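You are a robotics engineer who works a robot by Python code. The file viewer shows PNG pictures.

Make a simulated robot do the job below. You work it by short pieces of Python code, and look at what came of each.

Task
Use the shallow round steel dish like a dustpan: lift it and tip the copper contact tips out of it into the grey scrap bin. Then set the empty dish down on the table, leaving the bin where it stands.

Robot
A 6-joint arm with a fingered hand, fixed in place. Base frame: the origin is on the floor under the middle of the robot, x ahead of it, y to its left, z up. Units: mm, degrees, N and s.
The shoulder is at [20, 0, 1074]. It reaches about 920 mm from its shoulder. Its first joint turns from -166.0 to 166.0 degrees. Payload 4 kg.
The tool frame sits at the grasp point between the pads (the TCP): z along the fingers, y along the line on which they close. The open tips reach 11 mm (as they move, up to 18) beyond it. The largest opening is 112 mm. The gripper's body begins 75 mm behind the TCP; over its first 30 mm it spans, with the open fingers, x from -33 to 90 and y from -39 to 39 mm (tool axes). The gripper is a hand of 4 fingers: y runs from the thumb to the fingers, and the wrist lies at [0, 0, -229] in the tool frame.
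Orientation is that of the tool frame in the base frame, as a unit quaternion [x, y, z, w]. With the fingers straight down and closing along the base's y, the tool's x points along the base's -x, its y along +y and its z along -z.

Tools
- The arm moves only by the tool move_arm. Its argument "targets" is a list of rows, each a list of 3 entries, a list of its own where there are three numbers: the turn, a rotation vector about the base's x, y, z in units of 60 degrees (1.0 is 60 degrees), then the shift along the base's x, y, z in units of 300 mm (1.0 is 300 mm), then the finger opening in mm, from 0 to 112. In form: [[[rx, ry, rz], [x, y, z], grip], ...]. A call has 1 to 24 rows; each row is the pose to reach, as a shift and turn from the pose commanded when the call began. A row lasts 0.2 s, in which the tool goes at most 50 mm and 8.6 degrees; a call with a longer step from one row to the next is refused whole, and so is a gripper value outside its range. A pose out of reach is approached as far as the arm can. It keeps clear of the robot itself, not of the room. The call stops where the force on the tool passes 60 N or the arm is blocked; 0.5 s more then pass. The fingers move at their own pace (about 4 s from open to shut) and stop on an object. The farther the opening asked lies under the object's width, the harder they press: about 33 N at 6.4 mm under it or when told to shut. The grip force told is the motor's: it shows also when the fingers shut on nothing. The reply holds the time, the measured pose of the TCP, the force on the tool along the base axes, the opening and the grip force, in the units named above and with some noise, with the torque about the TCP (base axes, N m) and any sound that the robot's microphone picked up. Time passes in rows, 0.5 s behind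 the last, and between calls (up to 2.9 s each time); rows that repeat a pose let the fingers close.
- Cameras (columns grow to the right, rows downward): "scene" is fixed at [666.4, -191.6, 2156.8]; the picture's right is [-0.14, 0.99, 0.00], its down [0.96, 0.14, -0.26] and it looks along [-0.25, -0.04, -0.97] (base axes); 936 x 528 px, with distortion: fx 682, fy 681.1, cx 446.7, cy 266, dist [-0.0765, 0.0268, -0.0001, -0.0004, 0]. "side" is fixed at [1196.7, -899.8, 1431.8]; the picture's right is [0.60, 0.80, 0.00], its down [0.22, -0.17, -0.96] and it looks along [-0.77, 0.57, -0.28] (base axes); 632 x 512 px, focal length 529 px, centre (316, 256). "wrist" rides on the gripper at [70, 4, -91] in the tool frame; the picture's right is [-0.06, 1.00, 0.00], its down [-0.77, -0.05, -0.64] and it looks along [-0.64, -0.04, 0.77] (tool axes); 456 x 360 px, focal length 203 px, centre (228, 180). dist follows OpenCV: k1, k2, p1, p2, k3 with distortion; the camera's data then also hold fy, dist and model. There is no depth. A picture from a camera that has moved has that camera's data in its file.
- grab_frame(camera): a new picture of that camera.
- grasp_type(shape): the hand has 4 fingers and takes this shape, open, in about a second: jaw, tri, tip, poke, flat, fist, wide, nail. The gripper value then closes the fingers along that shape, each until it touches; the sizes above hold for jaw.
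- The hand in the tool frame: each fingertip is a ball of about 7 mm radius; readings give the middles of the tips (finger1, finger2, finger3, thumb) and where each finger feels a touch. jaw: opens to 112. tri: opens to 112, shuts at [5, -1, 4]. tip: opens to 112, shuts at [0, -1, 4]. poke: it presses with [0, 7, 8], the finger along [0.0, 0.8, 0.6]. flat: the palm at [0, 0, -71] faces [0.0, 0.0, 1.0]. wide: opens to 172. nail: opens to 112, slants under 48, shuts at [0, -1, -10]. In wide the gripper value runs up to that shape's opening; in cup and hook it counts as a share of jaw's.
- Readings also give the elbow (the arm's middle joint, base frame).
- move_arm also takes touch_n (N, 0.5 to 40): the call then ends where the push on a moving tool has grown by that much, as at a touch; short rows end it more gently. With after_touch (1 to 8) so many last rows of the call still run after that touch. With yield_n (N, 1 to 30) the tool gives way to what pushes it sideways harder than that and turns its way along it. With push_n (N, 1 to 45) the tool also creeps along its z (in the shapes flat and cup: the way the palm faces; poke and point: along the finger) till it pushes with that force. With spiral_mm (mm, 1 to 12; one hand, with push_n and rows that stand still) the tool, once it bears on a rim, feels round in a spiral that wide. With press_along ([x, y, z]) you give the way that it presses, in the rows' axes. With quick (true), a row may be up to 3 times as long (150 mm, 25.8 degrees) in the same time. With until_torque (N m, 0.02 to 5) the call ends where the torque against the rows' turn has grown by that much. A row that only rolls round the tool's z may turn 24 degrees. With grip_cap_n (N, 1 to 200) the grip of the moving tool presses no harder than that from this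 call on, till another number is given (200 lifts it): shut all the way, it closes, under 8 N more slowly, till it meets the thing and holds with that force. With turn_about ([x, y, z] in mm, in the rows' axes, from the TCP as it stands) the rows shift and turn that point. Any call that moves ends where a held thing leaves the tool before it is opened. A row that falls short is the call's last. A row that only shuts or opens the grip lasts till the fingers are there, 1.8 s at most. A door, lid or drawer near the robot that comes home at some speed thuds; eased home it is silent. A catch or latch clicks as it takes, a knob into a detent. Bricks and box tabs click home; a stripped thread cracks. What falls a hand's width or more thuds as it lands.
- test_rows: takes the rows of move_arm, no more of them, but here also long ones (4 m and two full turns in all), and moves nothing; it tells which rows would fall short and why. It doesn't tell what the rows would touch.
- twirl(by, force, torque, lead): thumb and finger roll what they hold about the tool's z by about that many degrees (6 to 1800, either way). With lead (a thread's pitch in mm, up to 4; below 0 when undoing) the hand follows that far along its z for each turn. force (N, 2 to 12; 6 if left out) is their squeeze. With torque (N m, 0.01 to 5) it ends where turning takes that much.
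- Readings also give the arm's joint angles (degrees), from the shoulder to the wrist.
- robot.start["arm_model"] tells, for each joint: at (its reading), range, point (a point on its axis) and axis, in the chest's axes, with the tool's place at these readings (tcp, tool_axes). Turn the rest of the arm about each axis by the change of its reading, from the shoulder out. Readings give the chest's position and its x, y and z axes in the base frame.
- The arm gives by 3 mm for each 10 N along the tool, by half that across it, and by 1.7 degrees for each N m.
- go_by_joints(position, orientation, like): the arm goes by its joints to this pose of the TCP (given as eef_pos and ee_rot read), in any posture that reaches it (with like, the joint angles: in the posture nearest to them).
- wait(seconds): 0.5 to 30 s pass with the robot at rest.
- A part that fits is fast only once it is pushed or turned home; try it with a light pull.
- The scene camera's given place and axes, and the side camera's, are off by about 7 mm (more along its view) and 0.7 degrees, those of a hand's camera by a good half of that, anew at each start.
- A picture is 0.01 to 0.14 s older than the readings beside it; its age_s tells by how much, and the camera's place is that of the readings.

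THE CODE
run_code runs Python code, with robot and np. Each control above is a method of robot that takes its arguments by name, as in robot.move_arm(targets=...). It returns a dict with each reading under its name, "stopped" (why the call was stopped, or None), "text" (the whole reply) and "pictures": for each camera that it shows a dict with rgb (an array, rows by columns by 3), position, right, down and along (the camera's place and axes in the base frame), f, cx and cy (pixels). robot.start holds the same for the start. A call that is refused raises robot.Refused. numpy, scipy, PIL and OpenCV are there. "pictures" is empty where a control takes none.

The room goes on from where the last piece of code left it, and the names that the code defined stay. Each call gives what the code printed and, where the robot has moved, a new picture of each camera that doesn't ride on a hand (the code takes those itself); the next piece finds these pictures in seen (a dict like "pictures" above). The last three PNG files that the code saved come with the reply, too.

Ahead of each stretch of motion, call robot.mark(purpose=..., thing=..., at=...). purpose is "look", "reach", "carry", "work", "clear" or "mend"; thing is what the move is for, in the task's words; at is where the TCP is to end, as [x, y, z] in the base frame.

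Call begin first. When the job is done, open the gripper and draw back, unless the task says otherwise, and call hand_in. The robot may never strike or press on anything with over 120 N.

Request:
begin()

```text
The code runs in /workdir/runs/start0.
t: 0.0
eef_pos: [270.3, -184.6, 1369.2]
ee_rot: [0.0, 1.0, -0.001, 0.0]
contact_force: [-0.2, 0.5, -0.3]
wrist_torque: [0.01, 0.0, 0.05]
finger_gap: 111.9
grasp_force: 0.0
shape: jaw
fingertips: [[18.8, 61.8, 4.2], [0.2, 61.8, 5.5], [-19.2, 62.5, 4.4], [0.0, -64.1, 2.4]]
joint angles: [36.3, 0.3, 0.0, 70.1, -0.2, 109.6, -126.1]
elbow: [50.4, -23.3, 1466.1]
chest position: [0.7, 0.2, 1073.5]
chest axes: [[1.0, 0.0002, 0.0], [-0.0002, 1.0, 0.0], [0.0, 0.0, 1.0]]
at 0 s; pictures: scene, side
```

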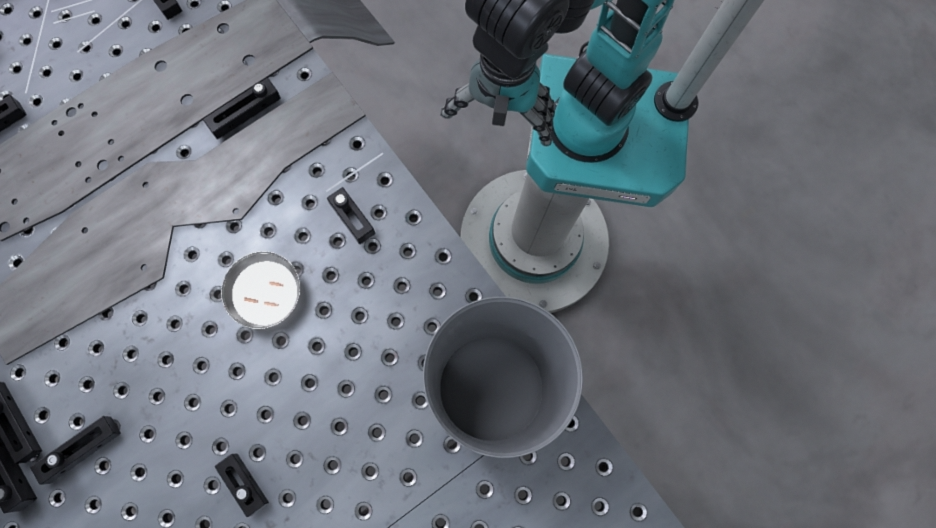

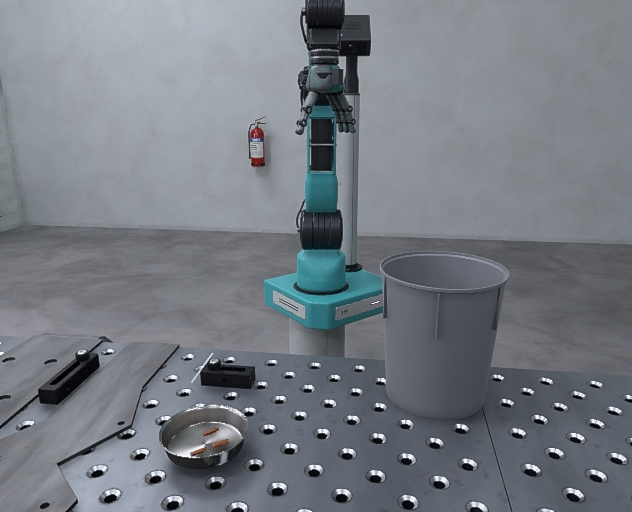

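```python
import cv2, json
from PIL import Image
print(robot.start.keys())
print(robot.start['arm_model'])
print(robot.start['text'])
P=robot.start['pictures']
for k,v in P.items():
    print(k,{a:(b if a!='rgb' else b.shape) for a,b in v.items()})
def crop(img,box,s,name):
    im=Image.fromarray(img).crop(box); im=im.resize((im.width*s,im.height*s),Image.BICUBIC); im.save(name)
crop(P['scene']['rgb'],(200,230,330,350),8,'a.png')
crop(P['side']['rgb'],(145,385,265,485),8,'b.png')
w=robot.grab_frame(camera='wrist')
Image.fromarray(w['pictures']['wrist']['rgb']).resize((912,720)).save('c.png')
```

```text
dict_keys(['stopped', 'text', 't', 'eef_pos', 'ee_rot', 'contact_force', 'wrist_torque', 'finger_gap', 'grasp_force', 'shape', 'fingertips', 'joint angles', 'elbow', 'chest position', 'chest axes', 'pictures', 'arm_model'])
{'at': [36.25, 0.29, 0.0, 70.08, -0.18, 109.61, -126.07], 'range': [[-164.0, 164.0], [-84.0, 118.0], [0.0, 0.0], [2.0, 147.0], [-84.0, 84.0], [-115.0, 115.0], [-172.0, 172.0]], 'point': [[20.0, 0.0, -164.7], [20.0, 0.0, 0.0], [20.5, -0.3, 116.5], [51.6, -23.2, 388.3], [211.6, -140.5, 498.6], [270.7, -183.5, 524.7], [270.7, -183.6, 454.7]], 'axis': [[0.0, 0.0, -1.0], [0.5913, 0.8064, 0.0], [0.0, 0.0, 0.0], [0.5913, 0.8064, 0.0], [0.2709, -0.1987, -0.9419], [0.5889, 0.8082, -0.0011], [-0.0003, -0.0011, -1.0]], 'slides': [False, False, False, False, False, False, False], 'tcp': [270.6, -183.8, 295.9], 'tool_axes': [[-1.0, 0.0001, 0.0003], [0.0001, 1.0, -0.0011], [-0.0003, -0.0011, -1.0]]}
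t: 0.0
eef_pos: [270.3, -184.6, 1369.2]
ee_rot: [0.0, 1.0, -0.001, 0.0]
contact_force: [-0.2, 0.5, -0.3]
wrist_torque: [0.01, 0.0, 0.05]
finger_gap: 111.9
grasp_force: 0.0
shape: jaw
fingertips: [[18.8, 61.8, 4.2], [0.2, 61.8, 5.5], [-19.2, 62.5, 4.4], [0.0, -64.1, 2.4]]
joint angles: [36.3, 0.3, 0.0, 70.1, -0.2, 109.6, -126.1]
elbow: [50.4, -23.3, 1466.1]
chest position: [0.7, 0.2, 1073.5]
chest axes: [[1.0, 0.0002, 0.0], [-0.0002, 1.0, 0.0], [0.0, 0.0, 1.0]]
scene {'position': array([ 666.4, -191.6, 2156.8]), 'right': array([-0.1401,  0.9901,  0.    ]), 'down': array([ 0.9569,  0.1354, -0.2569]), 'along': array([-0.2544, -0.036 , -0.9664]), 'f': 682.0, 'cx': 446.7, 'cy': 266.0, 'fy': 681.1, 'dist': array([-0.0765,  0.0268, -0.0001, -0.0004,  0.    ]), 'model': 'radial', 'age_s': 0.117, 'rgb': (528, 936, 3)}
wrist {'position': array([ 200.6, -178.8, 1460.4]), 'right': array([ 0.0654,  0.9979, -0.0029]), 'down': array([ 0.7662, -0.0485,  0.6408]), 'along': array([ 0.6393, -0.0441, -0.7677]), 'f': 202.8, 'cx': 228.0, 'cy': 180.0, 'age_s': 0.109, 'rgb': (360, 456, 3)}
side {'position': array([1196.7, -899.8, 1431.8]), 'right': array([0.5985, 0.8011, 0.    ]), 'down': array([ 0.2225, -0.1662, -0.9607]), 'along': array([-0.7696,  0.575 , -0.2777]), 'f': 529.0, 'cx': 316.0, 'cy': 256.0, 'age_s': 0.109, 'rgb': (512, 632, 3)}
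at 0 s; pictures: a.png, b.png, c.png
```

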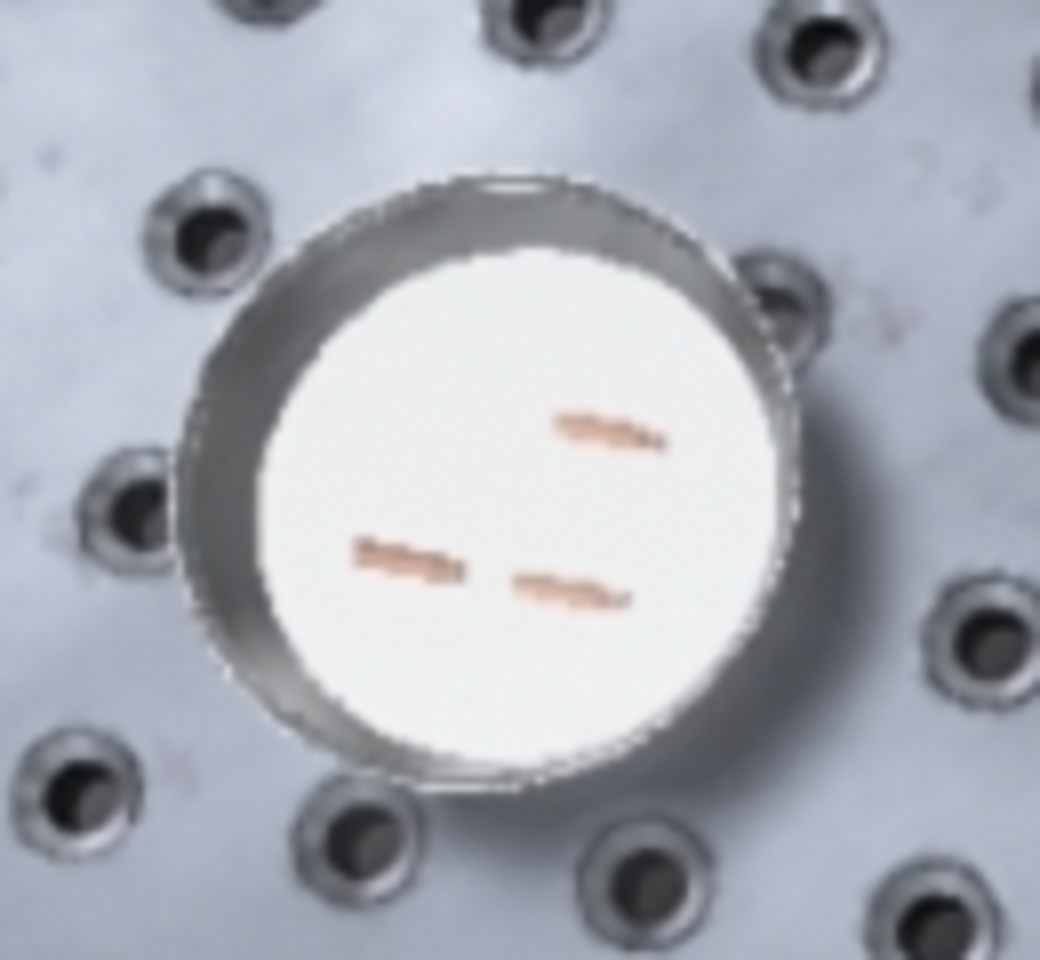

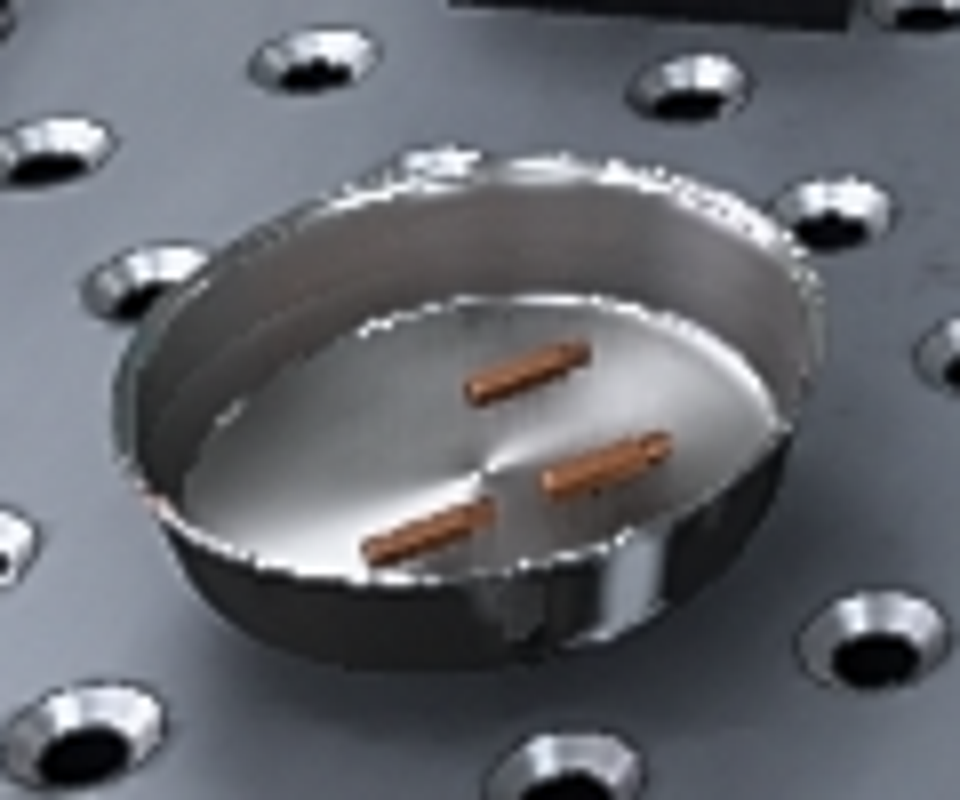

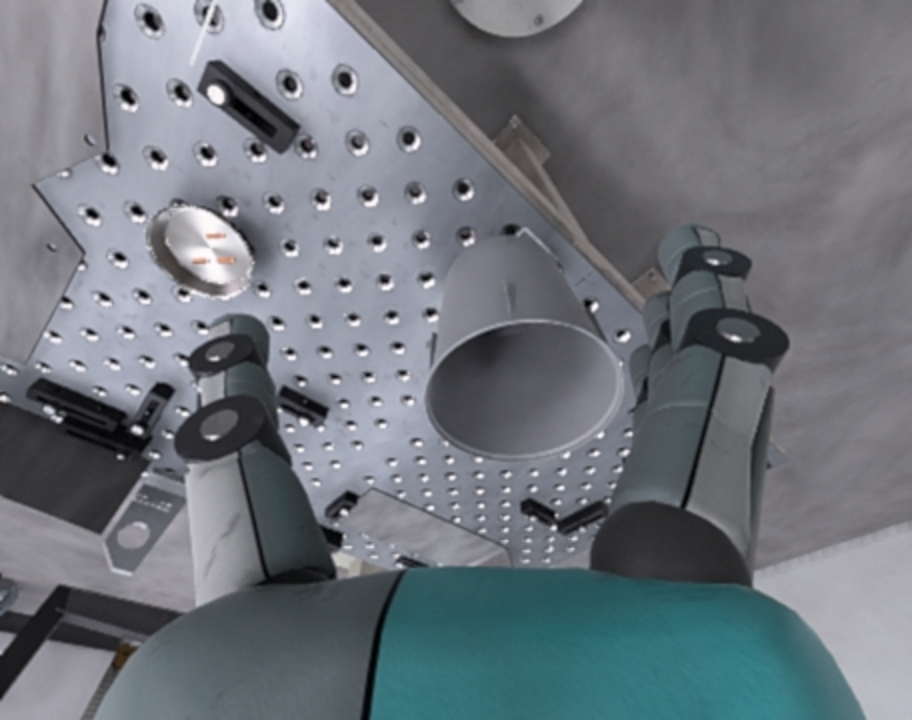

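```python
from scipy.optimize import least_squares
from scipy.spatial.transform import Rotation as R
def ray(c,uv):
    fy=c.get('fy',c['f'])
    K=np.array([[c['f'],0,c['cx']],[0,fy,c['cy']],[0,0,1.]])
    d=np.array(c.get('dist',np.zeros(5)),float)
    p=cv2.undistortPoints(np.array(uv,float).reshape(-1,1,2),K,d).reshape(-1,2)
    r=p[:,:1]*c['right']+p[:,1:]*c['down']+c['along']
    return (r/np.linalg.norm(r,axis=1)[:,None]).squeeze()
def proj(c,X):
    X=np.atleast_2d(X)-c['position']
    z=X@c['along']; x=X@c['right']/z; y=X@c['down']/z
    k1,k2,p1,p2,k3=c.get('dist',np.zeros(5)); r2=x*x+y*y
    f=1+k1*r2+k2*r2**2+k3*r2**3
    xd=x*f+2*p1*x*y+p2*(r2+2*x*x); yd=y*f+p1*(r2+2*y*y)+2*p2*x*y
    return np.c_[c['f']*xd+c['cx'],c.get('fy',c['f'])*yd+c['cy']]
def tri(obs):
    A=np.zeros((3,3));b=np.zeros(3)
    for c,uv in obs:
        r=ray(c,uv);M=np.eye(3)-np.outer(r,r);A+=M;b+=M@c['position']
    X=np.linalg.solve(A,b)
    return X.round(1),[ (proj(c,X)[0]-uv).round(1) for c,uv in obs]
def onz(c,uv,z):
    r=np.atleast_2d(ray(c,uv)); return (c['position']+r*((z-c['position'][2])/r[:,2])[:,None]).squeeze()
S,D,W=P['scene'],P['side'],w['pictures']['wrist']
sc=lambda x,y:np.array([200+x/8-.5,230+y/8-.5]); sd=lambda x,y:np.array([145+x/8-.5,385+y/8-.5]); wr=lambda x,y:np.array([x/2-.5,y/2-.5])
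for a,b,c in [((610,430),(528,373),(216,236)),((408,560),(428,534),(200,261)),((570,592),(606,465),(225,260))]:
    print(tri([(S,sc(*a)),(D,sd(*b))]),tri([(S,sc(*a)),(D,sd(*b)),(W,wr(*c))]))
def fitcirc(obs,x0):
    def res(p):
        out=[]
        for c,uv in obs:
            t=np.linspace(0,2*np.pi,2000); X=np.c_[p[0]+p[3]*np.cos(t),p[1]+p[3]*np.sin(t),p[2]+0*t]
            q=proj(c,X)
            for u in uv: out.append(np.min(np.linalg.norm(q-u,axis=1)))
        return out
    r=least_squares(res,x0,diff_step=1e-3); return r.x.round(1),np.round(r.fun,1)
rimS=[sc(*p) for p in [(510,175),(170,510),(800,480),(470,792),(270,268),(730,260),(260,710),(700,700)]]
rimD=[sd(*p) for p in [(113,420),(825,320),(540,158),(420,582),(210,265),(740,200),(200,540),(700,505)]]
print(fitcirc([(S,rimS),(D,rimD)],[430,-560,900,70]))
crop(S['rgb'],(410,280,600,470),5,'a.png')
crop(D['rgb'],(360,240,530,430),5,'b.png')
```

```text
(array([ 412.1, -560.2,  863.8]), [array([2.5, 2.6]), array([-3.7, -1.2])]) (array([ 418.4, -560.1,  870.1]), [array([1.1, 5. ]), array([-2.3, -2.5]), array([-0.9, -1.7])])
(array([ 451. , -602.7,  863.1]), [array([2.6, 2.7]), array([-4.1, -1.3])]) (array([ 456.9, -602.7,  869.8]), [array([1. , 4.9]), array([-2.9, -2.9]), array([-0.5, -1.5])])
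(array([ 453.3, -561.7,  863.9]), [array([2.5, 2.7]), array([-3.9, -1.2])]) (array([ 458.4, -562.2,  869.9]), [array([1. , 4.6]), array([-3. , -2.6]), array([-0.2, -1.3])])
(array([ 432.1, -581. ,  887.1,   76.6]), array([2. , 2.5, 3. , 2.6, 3.6, 0.6, 0.2, 3.3, 4.1, 3.2, 0.1, 1.4, 3.2,
       1.7, 0.7, 3.2]))
at 0 s; pictures: a.png, b.png
```

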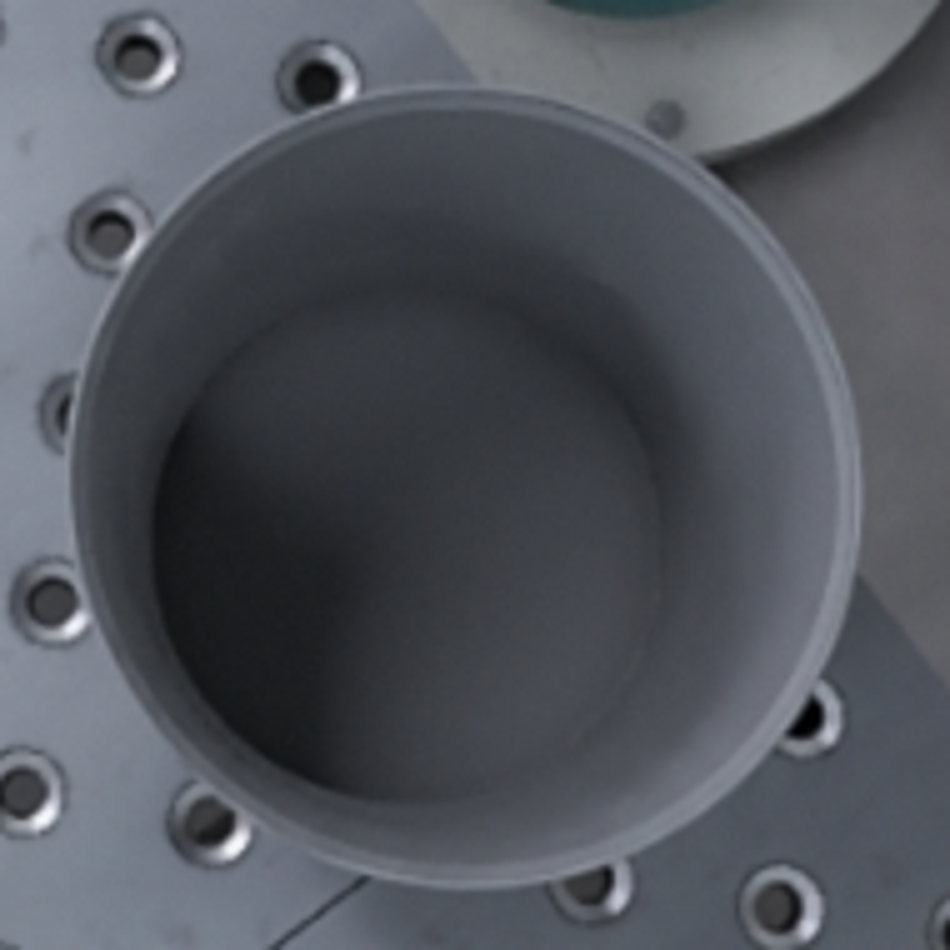

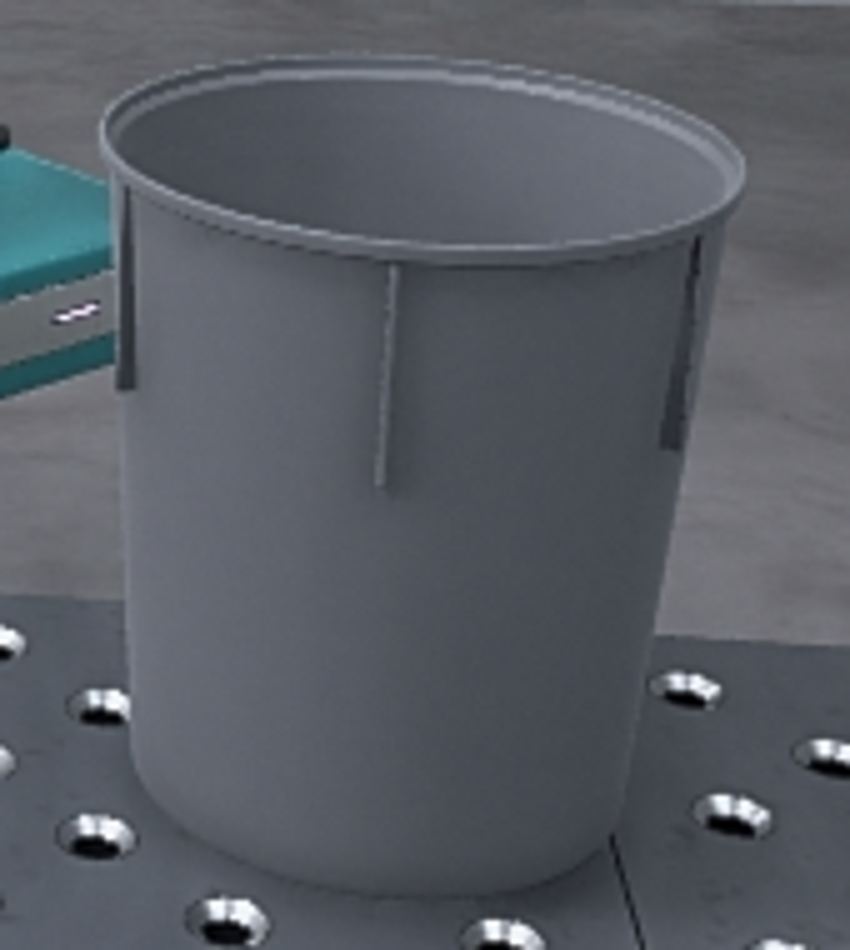

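```python
from PIL import ImageDraw
def cropm(c,box,s,name,pts=None):
    im=Image.fromarray(c['rgb']).crop(box); im=im.resize((im.width*s,im.height*s),Image.BICUBIC)
    if pts is not None:
        d=ImageDraw.Draw(im)
        for q in proj(c,pts):
            x=(q[0]+.5-box[0])*s;y=(q[1]+.5-box[1])*s
            d.ellipse([x-2,y-2,x+2,y+2],fill=(255,0,0))
    im.save(name)
R0=R.from_quat(robot.start['ee_rot']);p0=np.array(robot.start['eef_pos'])
tips=R0.apply(robot.start['fingertips'])+p0
print(tips)
cropm(S,(430,60,570,160),8,'a.png',tips)
cropm(D,(280,70,370,150),10,'b.png',tips)
# rectified views
def rect(c,z,x0=150,x1=850,y0=-850,y1=0,s=0.7):
    xs=np.arange(x0,x1,1/s);ys=np.arange(y0,y1,1/s)
    X,Y=np.meshgrid(xs,ys,indexing='ij')
    q=proj(c,np.c_[X.ravel(),Y.ravel(),np.full(X.size,z)]).reshape(*X.shape,2).astype(np.float32)
    return cv2.remap(c['rgb'],q[...,0],q[...,1],cv2.INTER_CUBIC)
Image.fromarray(np.hstack([rect(c,862) for c in (S,D,W)])).save('c.png')
```

```text
[[ 251.5        -122.80852359 1364.87640852]
 [ 270.1        -122.81112359 1363.57641112]
 [ 289.5        -122.10892499 1364.67500892]
 [ 270.3        -248.7046718  1366.92820467]]
at 0 s; pictures: a.png, b.png, c.png
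```

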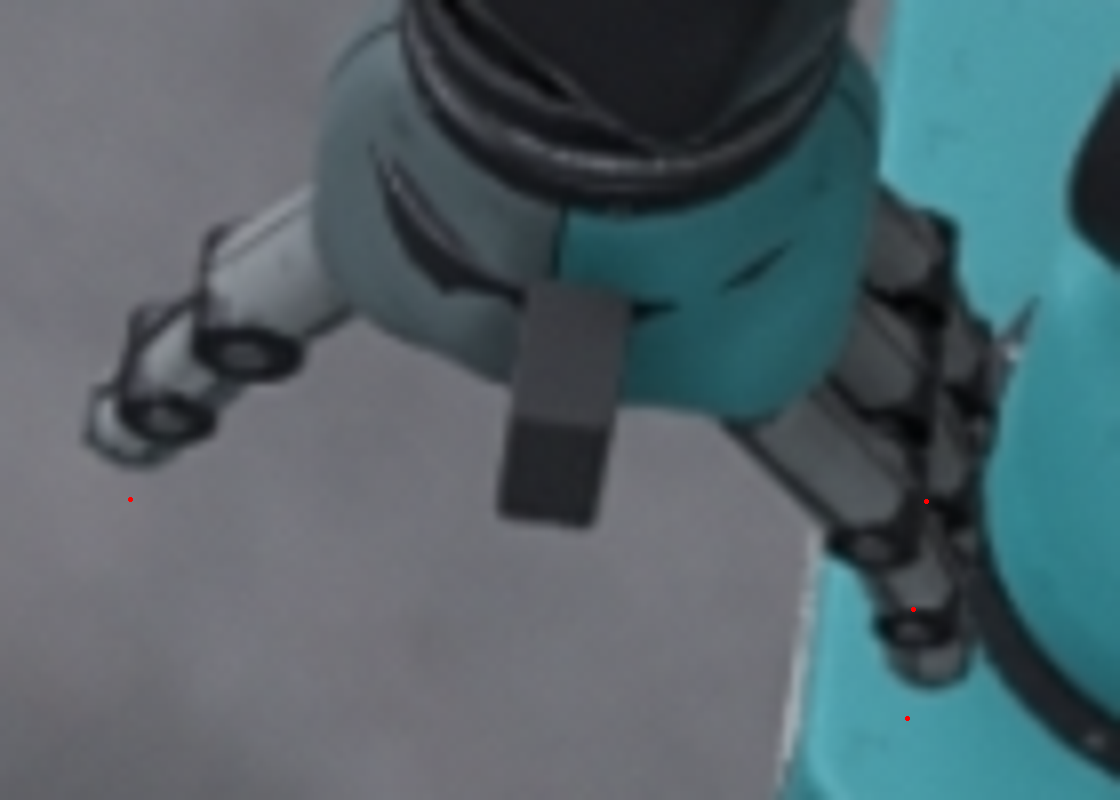

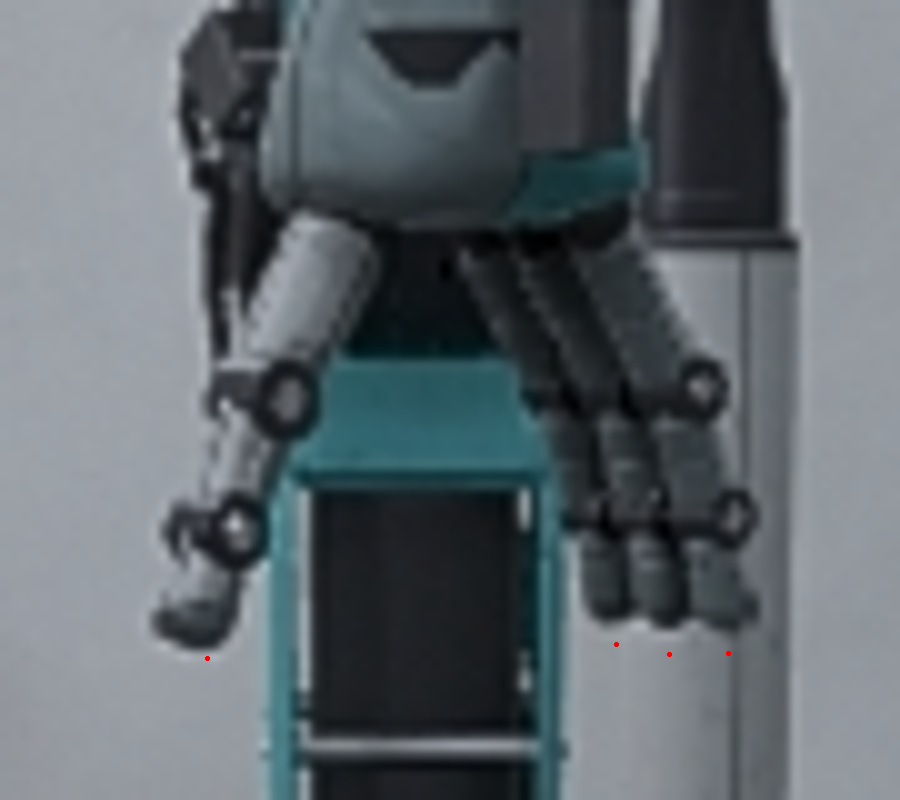

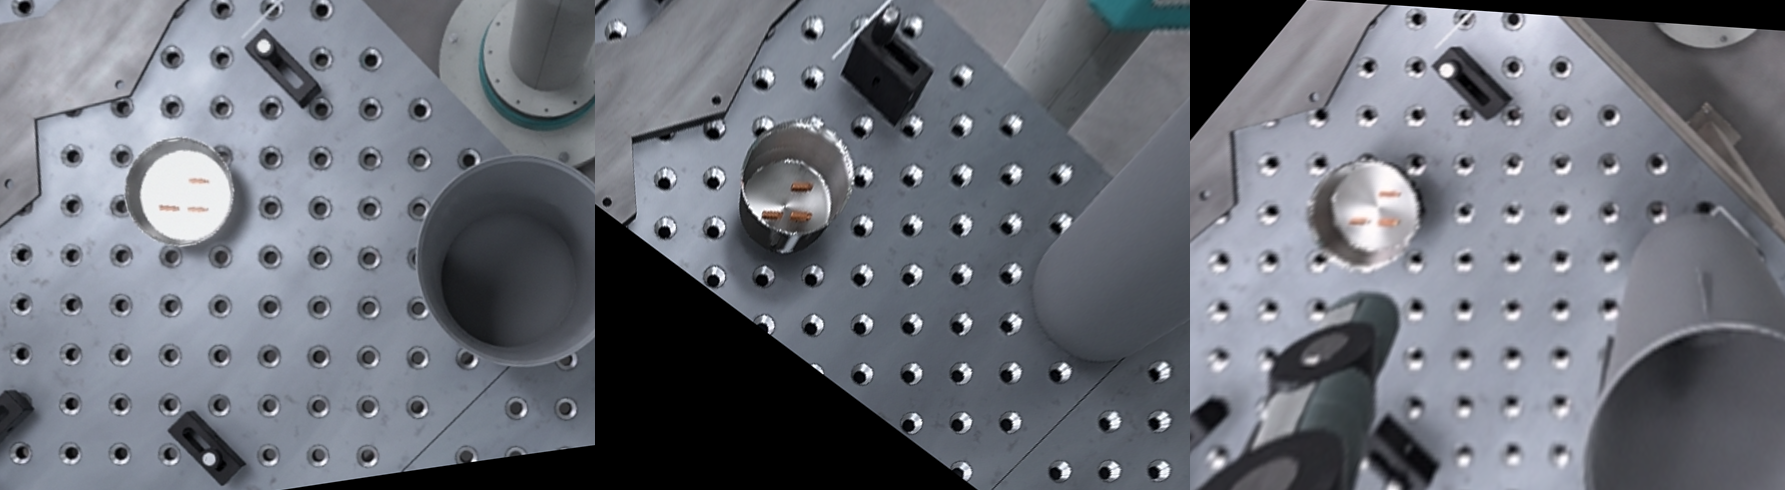

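```python
from scipy import ndimage as ndi
def patch(c,x,y,z,h=32,s=2):
    a=np.arange(-h,h+.01,1/s);X,Y=np.meshgrid(x+a,y+a,indexing='ij')
    q=proj(c,np.c_[X.ravel(),Y.ravel(),np.full(X.size,z)]).reshape(*X.shape,2).astype(np.float32)
    return cv2.remap(c['rgb'],q[...,0],q[...,1],cv2.INTER_CUBIC),a
def hole(c,x,y,z):
    for it in range(2):
        p,a=patch(c,x,y,z);g=p.astype(float).mean(2)
        rr=np.hypot(*np.meshgrid(a,a))
        bg=np.median(g[(rr>24)&(rr<31)])
        gm=ndi.gaussian_gradient_magnitude(g,1.5)
        m=(np.abs(g-bg)>0.16*bg)|(gm>0.035*bg)
        m=ndi.binary_fill_holes(ndi.binary_closing(m,iterations=3))
        l,n=ndi.label(m)
        if n==0: return None
        k=np.argmax([( (l==i+1)&(rr<18)).sum() for i in range(n)])+1
        pts=np.argwhere(l==k).astype(np.float32)
        hull=cv2.convexHull(pts);M=cv2.moments(hull)
        if M['m00']<1:return None
        x+=M['m10']/M['m00']/2-32;y+=M['m01']/M['m00']/2-32
        r=np.sqrt(M['m00']/np.pi)/2
    return x,y,r
# grid index (0,0): hole right of the dish, rect px scene (271,207), side (862-595,226), wrist (1464-1190,212)
org={'S':(150+207/.7,-850+271/.7,70.7),'D':(150+226/.7,-850+267/.7,70.4),'W':(150+212/.7,-850+274/.7,69)}
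cams={'S':S,'D':D,'W':W}
idx={'S':[(i,j) for i in range(-1,5) for j in range(0,3)]+[(i,j) for i in (2,3) for j in range(-5,0)]+[(1,-3),(1,-4),(1,-5),(0,-4),(-1,-4),(-2,-2),(-2,-1),(-3,-2),(-3,2),(-2,2),(-2,3),(-1,3),(4,3),(5,1),(5,2),(4,5),(4,6)],
     'D':[(i,j) for i in range(0,4) for j in range(0,4)]+[(-1,1),(-1,2),(-1,3),(-1,4),(-2,2),(-2,3),(-3,2),(-3,-2),(0,-3),(0,-4),(-1,-3),(-1,-4),(1,-2),(1,-1),(2,-1),(4,1),(4,2),(4,3),(4,5),(4,6),(5,4),(5,5),(3,4)],
     'W':[(i,j) for i in range(-1,4) for j in range(0,3)]+[(-2,-2),(-2,-1),(-3,-2),(-3,2),(-3,1),(-2,2),(-2,3),(-1,3),(-1,4),(0,3),(0,-4),(-1,-4),(1,-4),(1,-5),(2,-4),(2,-5),(1,-1)]}
obs=[]
for k in idx:
    x0,y0,pp=org[k];rs=[]
    for i,j in idx[k]:
        h=hole(cams[k],x0+i*pp,y0+j*pp,862)
        if h and 13<h[2]<23:
            obs.append((k,i,j,proj(cams[k],[h[0],h[1],862])[0]));rs.append(h[2])
    print(k,len(rs),np.mean(rs),np.std(rs))
tipobs=[('S',tips[3],np.array([430+130/8-.5,60+422/8-.5])),('S',tips[2],np.array([430+928/8-.5,60+648/8-.5])),
 ('D',tips[3],np.array([280+19.8-.5,70+61.5-.5])),('D',tips[0],np.array([280+60.8-.5,70+59.2-.5])),('D',tips[1],np.array([280+66.1-.5,70+60-.5])),('D',tips[2],np.array([280+72-.5,70+60-.5]))]
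def adj(c,p):
    c=dict(c);r=R.from_rotvec(np.radians(p[3:6]));c['position']=c['position']+p[:3]
    for a in('right','down','along'):c[a]=r.apply(c[a])
    return c
def grid(g,i,j):
    t=np.radians(g[3]);return np.array([g[0]+g[4]*(i*np.cos(t)-j*np.sin(t)),g[1]+g[4]*(i*np.sin(t)+j*np.cos(t)),g[2]])
def res(p):
    C={k:adj(cams[k],p[6*n:6*n+6]) for n,k in enumerate('SDW')};g=p[18:]
    o=[(proj(C[k],grid(g,i,j))[0]-uv)/0.5 for k,i,j,uv in obs]
    o+=[(proj(C[k],X)[0]-uv)/1.0 for k,X,uv in tipobs]
    o+=[p[0:3]/5,p[3:6]/.5,p[6:9]/5,p[9:12]/.5,p[12:15]/2.5,p[15:18]/.3]
    return np.concatenate(o)
r=least_squares(res,np.r_[np.zeros(18),450,-462,862,0,70.7],loss='soft_l1')
print(r.x.round(2),np.sqrt(np.diag(np.linalg.inv(r.jac.T@r.jac))).round(2),np.std(r.fun))
C={k:adj(cams[k],r.x[6*n:6*n+6]) for n,k in enumerate('SDW')};BA=r.x.copy()
print(fitcirc([(C['S'],rimS),(C['D'],rimD)],[430,-560,900,70]))
botS=[sc(*p) for p in [(540,248),(258,510),(778,490),(500,763),(330,340),(700,320),(320,680)]]
botD=[sd(*p) for p in [(520,298),(370,330),(225,415),(700,340),(770,400)]]
print(fitcirc([(C['S'],botS),(C['D'],botD)],[430,-560,860,60]))
bS=[np.array([410+x/5-.5,280+y/5-.5]) for x,y in [(450,86),(70,480),(862,490),(470,890),(180,205),(750,205),(190,775),(750,765)]]
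bD=[np.array([360+x/5-.5,240+y/5-.5]) for x,y in [(100,130),(745,175),(370,53),(480,252),(600,90),(200,72),(250,222),(660,232)]]
print(fitcirc([(C['S'],bS),(C['D'],bD)],[550,-130,1130,120]))
for a,b,c in [((610,430),(528,373),(216,236)),((408,560),(428,534),(200,261)),((570,592),(606,465),(225,260))]:
    print(tri([(C['S'],sc(*a)),(C['D'],sd(*b)),(C['W'],wr(*c))]))
```

```text
S 45 18.090053146569154 0.6158485611356646
D 34 18.256091728084783 0.24825863716216232
W 31 15.480850853182577 0.71548341001249
[ 1.8100e+00  4.0000e-01 -3.4100e+00  2.2000e-01 -5.7000e-01  5.2000e-01
 -1.8200e+00 -7.7000e-01 -1.8500e+00 -4.0000e-01 -2.5000e-01 -1.8000e-01
 -5.8000e-01  1.7900e+00  2.6500e+00  2.8000e-01  2.0000e-02  1.0000e-02
  4.6127e+02 -4.6334e+02  8.4348e+02 -4.0000e-02  7.1500e+01] [3.25 2.65 3.2  0.12 0.16 0.18 4.35 3.92 2.   0.08 0.08 0.18 1.96 2.07
 2.11 0.16 0.17 0.18 1.8  1.7  2.55 0.18 0.28] 0.384582286585789
(array([ 446.9, -581.8,  884.8,   75.8]), array([0.4, 0.4, 0.3, 0.1, 0.4, 0.8, 0.1, 0.3, 0.3, 0.7, 0.2, 0.1, 0.5,
       0.2, 0.1, 0.1]))
(array([ 446.8, -582.4,  855.4,   63.9]), array([0.2, 0.1, 0.2, 0.3, 0. , 0.6, 0.3, 0.3, 0.1, 0.3, 0.5, 0.3]))
(array([ 561.8, -119. , 1114.5,  120.9]), array([0.1, 0.6, 0.3, 0.8, 0.4, 0.8, 0.6, 0.8, 0.3, 0.1, 0.9, 0.2, 0.7,
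       0.1, 0.2, 0.4]))
(array([ 426.8, -561.6,  860.8]), [array([0.1, 0.2]), array([-0.1, -0.1]), array([-0., -0.])])
(array([ 465.7, -604.2,  861.2]), [array([-0.1, -0.1]), array([-0.4, -0.2]), array([0.4, 0.1])])
(array([ 467.1, -563.5,  860.9]), [array([-0.2, -0.2]), array([-0.5, -0.1]), array([0.5, 0.2])])
at 0 s; pictures: none, as the robot has not moved
```

```python
np.set_printoptions(suppress=True,precision=2,linewidth=150)
AM=robot.start['arm_model'];CH=np.array([0,0,1073.7])
def fk(q):
    Rr=np.eye(3);t=np.zeros(3);pts=[]
    for i in range(7):
        a=np.array(AM['axis'][i]);p=np.array(AM['point'][i]);pts.append(Rr@p+t+CH)
        if not a.any():continue
        Ri=R.from_rotvec(a/np.linalg.norm(a)*np.radians(q[i]-AM['at'][i])).as_matrix()
        t=t+Rr@(p-Ri@p);Rr=Rr@Ri
    return Rr@np.array(AM['tcp'])+t+CH,R.from_matrix(Rr@np.array(AM['tool_axes']).T),np.array(pts)
ii=[0,1,3,4,5,6];rg=np.array(AM['range'])[ii]
def ik(p,r,q0):
    def f(x):
        q=np.zeros(7);q[ii]=x;a,b,_=fk(q);return np.r_[a-p,(b*r.inv()).as_rotvec()*300]
    s=least_squares(f,np.clip(np.array(q0)[ii],rg[:,0]+.1,rg[:,1]-.1),bounds=(rg[:,0],rg[:,1]));q=np.zeros(7);q[ii]=s.x
    return q,np.linalg.norm(s.fun)
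Rdown=R.from_quat([0,1,0,0]);rx=lambda a:R.from_euler('x',a,degrees=True);rz=lambda a:R.from_euler('z',a,degrees=True)
lean=15
Rg=rx(-lean)*Rdown;print(Rg.as_matrix())
dc=np.array([447,-582,854.]);G=dc+[0,69,16]
q=np.array(AM['at']);
for p in (G-Rg.apply([0,0,80]),G):
    q,e=ik(p,Rg,q);print(p,q,e)
lip=dc+[0,-75,31];BC=np.array([562,-119,1115.])
for yaw in (-50,-65,-80,-100):
    print('yaw',yaw);qq=q.copy()
    for th,lz,off in((0,70,40),(30,45,35),(60,20,25),(90,0,10),(120,-10,0),(135,-10,0)):
        Q=rz(yaw)*rx(th);L=BC+rz(yaw).apply([0,-off,lz])
        p=L+Q.apply(G-lip);qq,e=ik(p,Q*Rg,qq);print(th,p,qq,round(e,1),fk(qq)[2][5])
cmd_p=np.array([270.4,-184.2,1369.4]);cmd_r=Rdown
def rows(poses):
    return [[list(map(float,np.degrees((r*cmd_r.inv()).as_rotvec())/60)),list(map(float,(p-cmd_p)/300)),float(g)] for p,r,g in poses]
def go(poses,**kw):
    global cmd_p,cmd_r
    o=robot.move_arm(targets=rows(poses),**kw)
    if o['stopped']: cmd_p=np.array(o['eef_pos']);cmd_r=R.from_quat(o['ee_rot'])
    else: cmd_p=np.array(poses[-1][0]);cmd_r=poses[-1][1]
    print(o['text']);return o
def ease(n,a=.25):
    t=(np.arange(n)+.5)/n;v=np.minimum(1,np.minimum(t,1-t)/a);return np.cumsum(v)/v.sum()
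def slerp(a,b,s):return R.from_rotvec((b*a.inv()).as_rotvec()*s)*a
def bez(Ps,s):
    Ps=[np.array(p,float) for p in Ps]
    while len(Ps)>1:Ps=[(1-s)*a+s*b for a,b in zip(Ps,Ps[1:])]
    return Ps[0]
def steps(poses):
    ps=[(cmd_p,cmd_r,0)]+poses
    return max(np.linalg.norm(a[0]-b[0]) for a,b in zip(ps,ps[1:])),max(np.degrees((a[1]*b[1].inv()).magnitude()) for a,b in zip(ps,ps[1:]))
```

```text
[[-1.    0.    0.  ]
 [ 0.    0.97 -0.26]
 [-0.   -0.26 -0.97]]
[ 447.   -492.29  947.27] [  43.3    52.18    0.     67.28   16.66   48.92 -147.  ] 1.7839896863614744e-13
[ 447. -513.  870.] [  44.94   60.55    0.     64.51   14.58   43.29 -146.04] 3.3093409601636454e-13
yaw -50
0 [ 641.67  -52.15 1170.  ] [  4.25  56.82   0.    15.97 -21.99 115.   -23.95] 43.2 [ 637.56  -16.75 1378.33]
30 [ 636.47  -56.52 1219.01] [  5.55  55.65   0.     4.53  29.78 111.7  -72.53] 1.5 [ 589.51  -94.07 1439.35]
60 [ 607.96  -80.44 1252.21] [   8.83   52.38    0.      4.06   84.    115.   -123.58] 45.1 [ 505.38 -153.55 1440.71]
90 [ 565.83 -115.79 1259.  ] [  11.16   47.79    0.      2.     84.    115.   -119.49] 189.5 [ 462.17 -165.92 1485.41]
120 [ 516.8  -156.93 1237.21] [  14.4    43.34    0.      2.     84.    115.   -113.88] 347.8 [ 419.79 -182.35 1520.31]
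135 [ 492.12 -177.63 1217.43] [  16.39   41.4     0.      2.     84.    115.   -109.72] 429.4 [ 398.51 -191.78 1534.67]
yaw -65
0 [ 656.26  -75.05 1170.  ] [  6.37  58.02   0.    14.34 -15.64 115.   -17.04] 59.5 [ 641.04  -48.28 1373.9 ]
30 [ 650.1   -77.92 1219.01] [  6.7   55.66   0.     5.11  25.88 107.67 -55.57] 4.2 [ 592.   -101.34 1438.1 ]
60 [ 616.37  -93.65 1252.21] [  10.95   52.68    0.      2.     84.    114.44 -113.2 ] 35.8 [ 495.57 -170.67 1444.17]
90 [ 566.53 -116.89 1259.  ] [  13.53   46.51    0.      2.     84.    115.   -112.1 ] 176.8 [ 445.86 -181.87 1495.74]
120 [ 508.52 -143.94 1237.21] [  16.29   41.24    0.      2.     84.    115.   -108.84] 334.5 [ 397.58 -190.79 1535.85]
135 [ 479.33 -157.55 1217.43] [  17.89   38.84    0.      2.     84.    115.   -106.17] 416.6 [ 373.36 -195.17 1552.85]
yaw -80
0 [ 664.42 -100.94 1170.  ] [  8.7   58.79   0.    13.31  -9.36 115.   -10.17] 70.9 [ 640.75  -82.25 1370.98]
30 [ 657.73 -102.12 1219.01] [  8.4   54.89   0.     7.39  19.18 103.77 -36.45] 4.2 [ 594.98 -110.72 1437.95]
60 [ 621.08 -108.58 1252.21] [  7.81  51.21   0.     2.    84.   102.21 -98.38] 48.2 [ 494.6  -142.98 1456.91]
90 [ 566.92 -118.13 1259.  ] [  16.03   45.51    0.      2.     84.    115.   -105.15] 183.1 [ 430.38 -198.23 1503.63]
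120 [ 503.89 -129.25 1237.21] [  18.26   39.57    0.      2.     84.    115.   -104.61] 334.1 [ 377.83 -199.31 1547.81]
135 [ 472.17 -134.84 1217.43] [  19.38   36.77    0.      2.     84.    115.   -103.64] 414.7 [ 351.54 -198.46 1566.89]
yaw -100
0 [ 664.42 -137.06 1170.  ] [ 11.99  59.21   0.    12.76  -0.99 115.    -1.08] 77.3 [ 634.52 -129.13 1369.39]
30 [ 657.73 -135.88 1219.01] [11.86 52.85  0.   12.38  2.78 99.53 -4.53] 2.3 [ 596.86 -124.99 1438.75]
60 [ 621.08 -129.42 1252.21] [  3.37  51.07   0.     2.    84.    85.32 -78.67] 49.9 [ 503.34 -105.8  1458.06]
90 [ 566.92 -119.87 1259.  ] [ -1.11  44.08   0.     2.    84.    76.96 -74.76] 188.0 [ 459.7   -68.66 1514.71]
120 [ 503.89 -108.75 1237.21] [-17.81  45.3    0.     2.    81.91  42.19 -50.29] 335.6 [ 471.62   64.37 1507.16]
135 [ 472.17 -103.16 1217.43] [  13.14   27.55    0.    147.      6.52 -115.      7.5 ] 12.3 [ 289.11  -71.84 1104.81]
at 0 s; pictures: none, as the robot has not moved
```

```python
def sing(q):
    p,r,_=fk(q);J=[]
    for i in ii:
        d=np.array(q,float);d[i]+=.01;a,b,_=fk(d);J.append(np.r_[(a-p)/300,(b*r.inv()).as_rotvec()]/np.radians(.01))
    return np.linalg.det(np.array(J))
az=lambda a:np.array([np.cos(np.radians(a)),np.sin(np.radians(a)),0])
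for ua,da in ((40,220),(55,215),(70,215),(90,210)):
    print('u',ua,'d',da)
    for th,lz,off in((0,60,40),(30,45,35),(60,20,25),(90,5,15),(120,0,10),(135,0,10)):
        d=az(da);Q=R.from_rotvec(np.cross([0,0,1],d)*np.radians(th))
        L=BC+d*off+[0,0,lz]
        p=L+Q.apply(69*az(ua)-75*d+[0,0,-15]);qq,e=ik(p,Q*rz(ua-90)*Rg,[15,20,0,100,0,50-th*.8,-60]);print(th,p,qq,round(e,1),fk(qq)[2][5],round(sing(qq),2))
PRE=G-Rg.apply([0,0,85])
def approach(n=20):
    out=[]
    zg=Rg.apply([0,0,1]);e1=PRE-[20,0,0];e1[2]=0;e1/=np.linalg.norm(e1);t1=np.cross([0,0,1],e1)
    rv=(Rg*Rdown.inv()).as_rotvec();a_rad=rv@t1;a_lat=rv@e1
    for k,s in enumerate(ease(n)):
        p=bez([cmd_p,PRE-zg*200+[-30,20,0],PRE],s)
        e=p-[20,0,0];e[2]=0;e/=np.linalg.norm(e);t=np.cross([0,0,1],e)
        w_=np.clip((s-.35)/.65,0,1);w_=w_*w_*(3-2*w_)
        out.append((p,R.from_rotvec(t*a_rad*s+e*a_lat*w_)*Rdown,112-(112-34)*min(1,(k+1)/(n-2))))
    return out
A=approach(20);print(steps(A))
qq=np.array(AM['at'])
for p,r_,g in A:
    qq,e=ik(p,r_,qq);print(p,qq,round(e,1),round(sing(qq),2))
print(robot.test_rows(targets=rows(A))['text'])
```

```text
u 40 d 220
0 [ 641.67  -52.15 1160.  ] [  4.23  57.83   0.    15.42 -22.24 115.   -23.63] 39.4 [ 641.6   -16.52 1369.95] 0.13
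30 [ 636.47  -56.52 1219.01] [ 14.58  38.27   0.    46.15 -50.43  76.41  -2.92] 38.5 [ 555.96  -77.62 1419.36] -0.0
60 [ 607.96  -80.44 1252.21] [ 30.05  32.95   0.    57.68 -69.46  44.78  -0.82] 0.0 [ 484.05 -184.47 1413.99] -0.64
90 [ 562. -119. 1264.] [ 44.63  28.48   0.    88.2  -78.42  10.99 -27.09] 0.0 [ 392.72 -261.08 1323.22] -1.43
120 [ 509.14 -163.36 1247.21] [ 48.78  29.41   0.   107.19 -84.   -10.13 -44.76] 94.6 [ 348.02 -257.31 1250.84] -1.33
135 [ 484.46 -184.06 1227.43] [ 48.66  29.94   0.   109.55 -84.   -18.26 -44.28] 165.9 [ 345.59 -253.28 1239.56] -1.25
u 55 d 215
0 [ 630.25  -42.4  1160.  ] [  -4.91   41.92    0.     52.83   51.92   79.79 -102.5 ] 79.2 [ 584.38  -12.79 1352.55] 0.0
30 [ 625.14  -45.98 1216.93] [ 12.27  37.26   0.    45.48 -43.37  78.8  -21.95] 6.1 [ 557.23  -62.26 1432.76] 0.0
60 [ 595.9   -66.45 1248.6 ] [ 25.56  20.45   0.    80.75 -46.21  36.67 -35.5 ] 0.0 [ 450.32 -143.7  1407.31] -1.18
90 [ 548.46  -99.67 1259.84] [ 42.43  18.72   0.   106.09 -67.51   1.74 -53.59] 0.0 [ 355.82 -209.85 1315.5 ] -1.35
120 [ 493.64 -138.06 1243.6 ] [ 48.88  24.5    0.   120.69 -84.   -17.06 -71.88] 74.1 [ 313.59 -218.97 1242.59] -1.05
135 [ 467.96 -156.04 1224.49] [ 48.3   24.04   0.   122.64 -84.   -24.74 -69.63] 150.2 [ 311.03 -210.6  1239.96] -0.94
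u 70 d 215
0 [ 614.27  -34.09 1160.  ] [  -8.02   41.46    0.     53.15   62.12   76.51 -124.55] 61.2 [ 571.71    8.49 1356.45] 0.0
30 [ 610.08  -37.02 1212.77] [  7.65  28.27   0.    63.08 -15.27  69.18 -60.19] 0.0 [ 534.51  -48.48 1428.43] -0.52
60 [ 583.33  -55.75 1241.4 ] [ 23.5   15.44   0.    90.93 -38.91  29.76 -55.52] 0.0 [ 426.95 -123.8  1393.93] -1.31
90 [ 539.3   -86.58 1251.52] [ 41.18  15.83   0.   114.35 -64.87  -4.58 -72.64] 0.0 [ 338.79 -185.52 1300.06] -1.23
120 [ 487.88 -122.58 1236.4 ] [ 47.51  22.91   0.   126.53 -84.   -21.45 -89.76] 75.7 [ 303.57 -195.36 1236.24] -0.9
135 [ 463.62 -139.58 1218.61] [  14.34   25.43    0.    141.58   55.29 -115.     42.45] 101.6 [ 292.01 -135.37 1155.68] 0.6
u 90 d 210
0 [ 592.31  -32.5  1160.  ] [  -9.83   40.46    0.     53.17   68.63   74.45 -148.92] 32.5 [ 559.     20.08 1366.37] 0.0
30 [ 590.43  -33.59 1201.76] [  4.2   20.2    0.    80.14  -2.25  53.99 -88.64] 0.0 [ 491.32  -31.57 1407.97] -0.99
60 [ 569.14  -45.88 1222.33] [ 18.84   9.21   0.   106.31 -26.56  14.21 -82.8 ] 0.0 [ 390.58  -89.74 1358.5 ] -1.34
90 [ 532.12  -67.25 1229.5 ] [  36.22   13.21    0.    128.7   -59.43  -22.83 -103.95] 0.0 [ 315.08 -133.32 1259.15] -0.86
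120 [ 487.3   -93.13 1217.33] [  41.24   21.4     0.    136.27  -84.    -36.37 -121.47] 86.0 [ 295.76 -139.12 1221.37] -0.56
135 [ 465.59 -105.66 1203.03] [  12.1    26.23    0.    144.52   37.17 -115.     -1.78] 74.0 [ 291.61 -106.15 1129.69] 0.6
(np.float64(42.92591190105612), np.float64(1.724476095157539))
[ 272.35 -187.33 1366.41] [  36.58    0.56    0.     70.44    0.    108.93 -126.58] 0.0 0.38
[ 278.14 -196.62 1357.47] [  37.29    1.35    0.     71.39    0.    106.96 -127.28] 0.0 0.36
[ 287.57 -211.82 1342.62] [  38.36    2.76    0.     72.76    0.    103.8  -128.35] 0.0 0.31
[ 300.35 -232.48 1321.94] [  39.66    4.88    0.     74.32    0.     99.59 -129.66] 0.0 0.24
[ 316.03 -258.01 1295.56] [  41.07    7.81    0.     75.78   -0.     94.53 -131.06] 0.0 0.13
[ 332.47 -284.99 1266.5 ] [  42.32   11.25    0.     76.79    0.2    89.33 -132.52] 0.0 -0.01
[ 347.87 -310.53 1237.72] [  43.44   14.82    0.     77.25    0.01   84.54 -133.44] 0.0 -0.15
[ 362.23 -334.61 1209.21] [  44.32   18.46    0.     77.27    0.13   80.13 -134.44] 0.0 -0.29
[ 375.56 -357.24 1180.98] [  44.59   22.13    0.     76.91    2.03   76.05 -136.58] 0.0 -0.44
[ 387.85 -378.42 1153.02] [  44.47   25.83    0.     76.24    4.8    72.25 -139.11] 0.0 -0.57
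[ 399.11 -398.15 1125.34] [  44.15   29.52    0.     75.3     7.72   68.69 -141.49] 0.0 -0.71
[ 409.32 -416.42 1097.93] [  43.75   33.2     0.     74.15   10.5    65.33 -143.57] 0.0 -0.83
[ 418.51 -433.25 1070.8 ] [  43.35   36.84    0.     72.87   12.96   62.14 -145.25] 0.0 -0.94
[ 426.65 -448.62 1043.94] [  43.03   40.4     0.     71.51   14.97   59.11 -146.49] 0.0 -1.04
[ 433.76 -462.54 1017.36] [  42.83   43.85    0.     70.15   16.42   56.21 -147.27] 0.0 -1.13
[ 439.27 -473.83  993.67] [  42.79   46.83    0.     69.     17.14   53.69 -147.56] 0.0 -1.2
[ 442.98 -481.8   975.4 ] [  42.89   49.04    0.     68.19   17.28   51.78 -147.52] 0.0 -1.26
[ 445.32 -487.06  962.43] [  43.03   50.55    0.     67.68   17.12   50.43 -147.34] 0.0 -1.3
[ 446.59 -490.04  954.68] [  43.15   51.42    0.     67.4    16.93   49.62 -147.18] 0.0 -1.32
[ 447.  -491.   952.1] [  43.19   51.71    0.     67.31   16.84   49.35 -147.11] 0.0 -1.33
every row is in reach
fingertips at the last pose, as now bent (base frame): [[428.0, -432.0, 932.0], [447.0, -432.0, 932.0], [466.0, -432.0, 932.0], [447.0, -553.0, 967.0]]
at 0 s; pictures: scene, side
```

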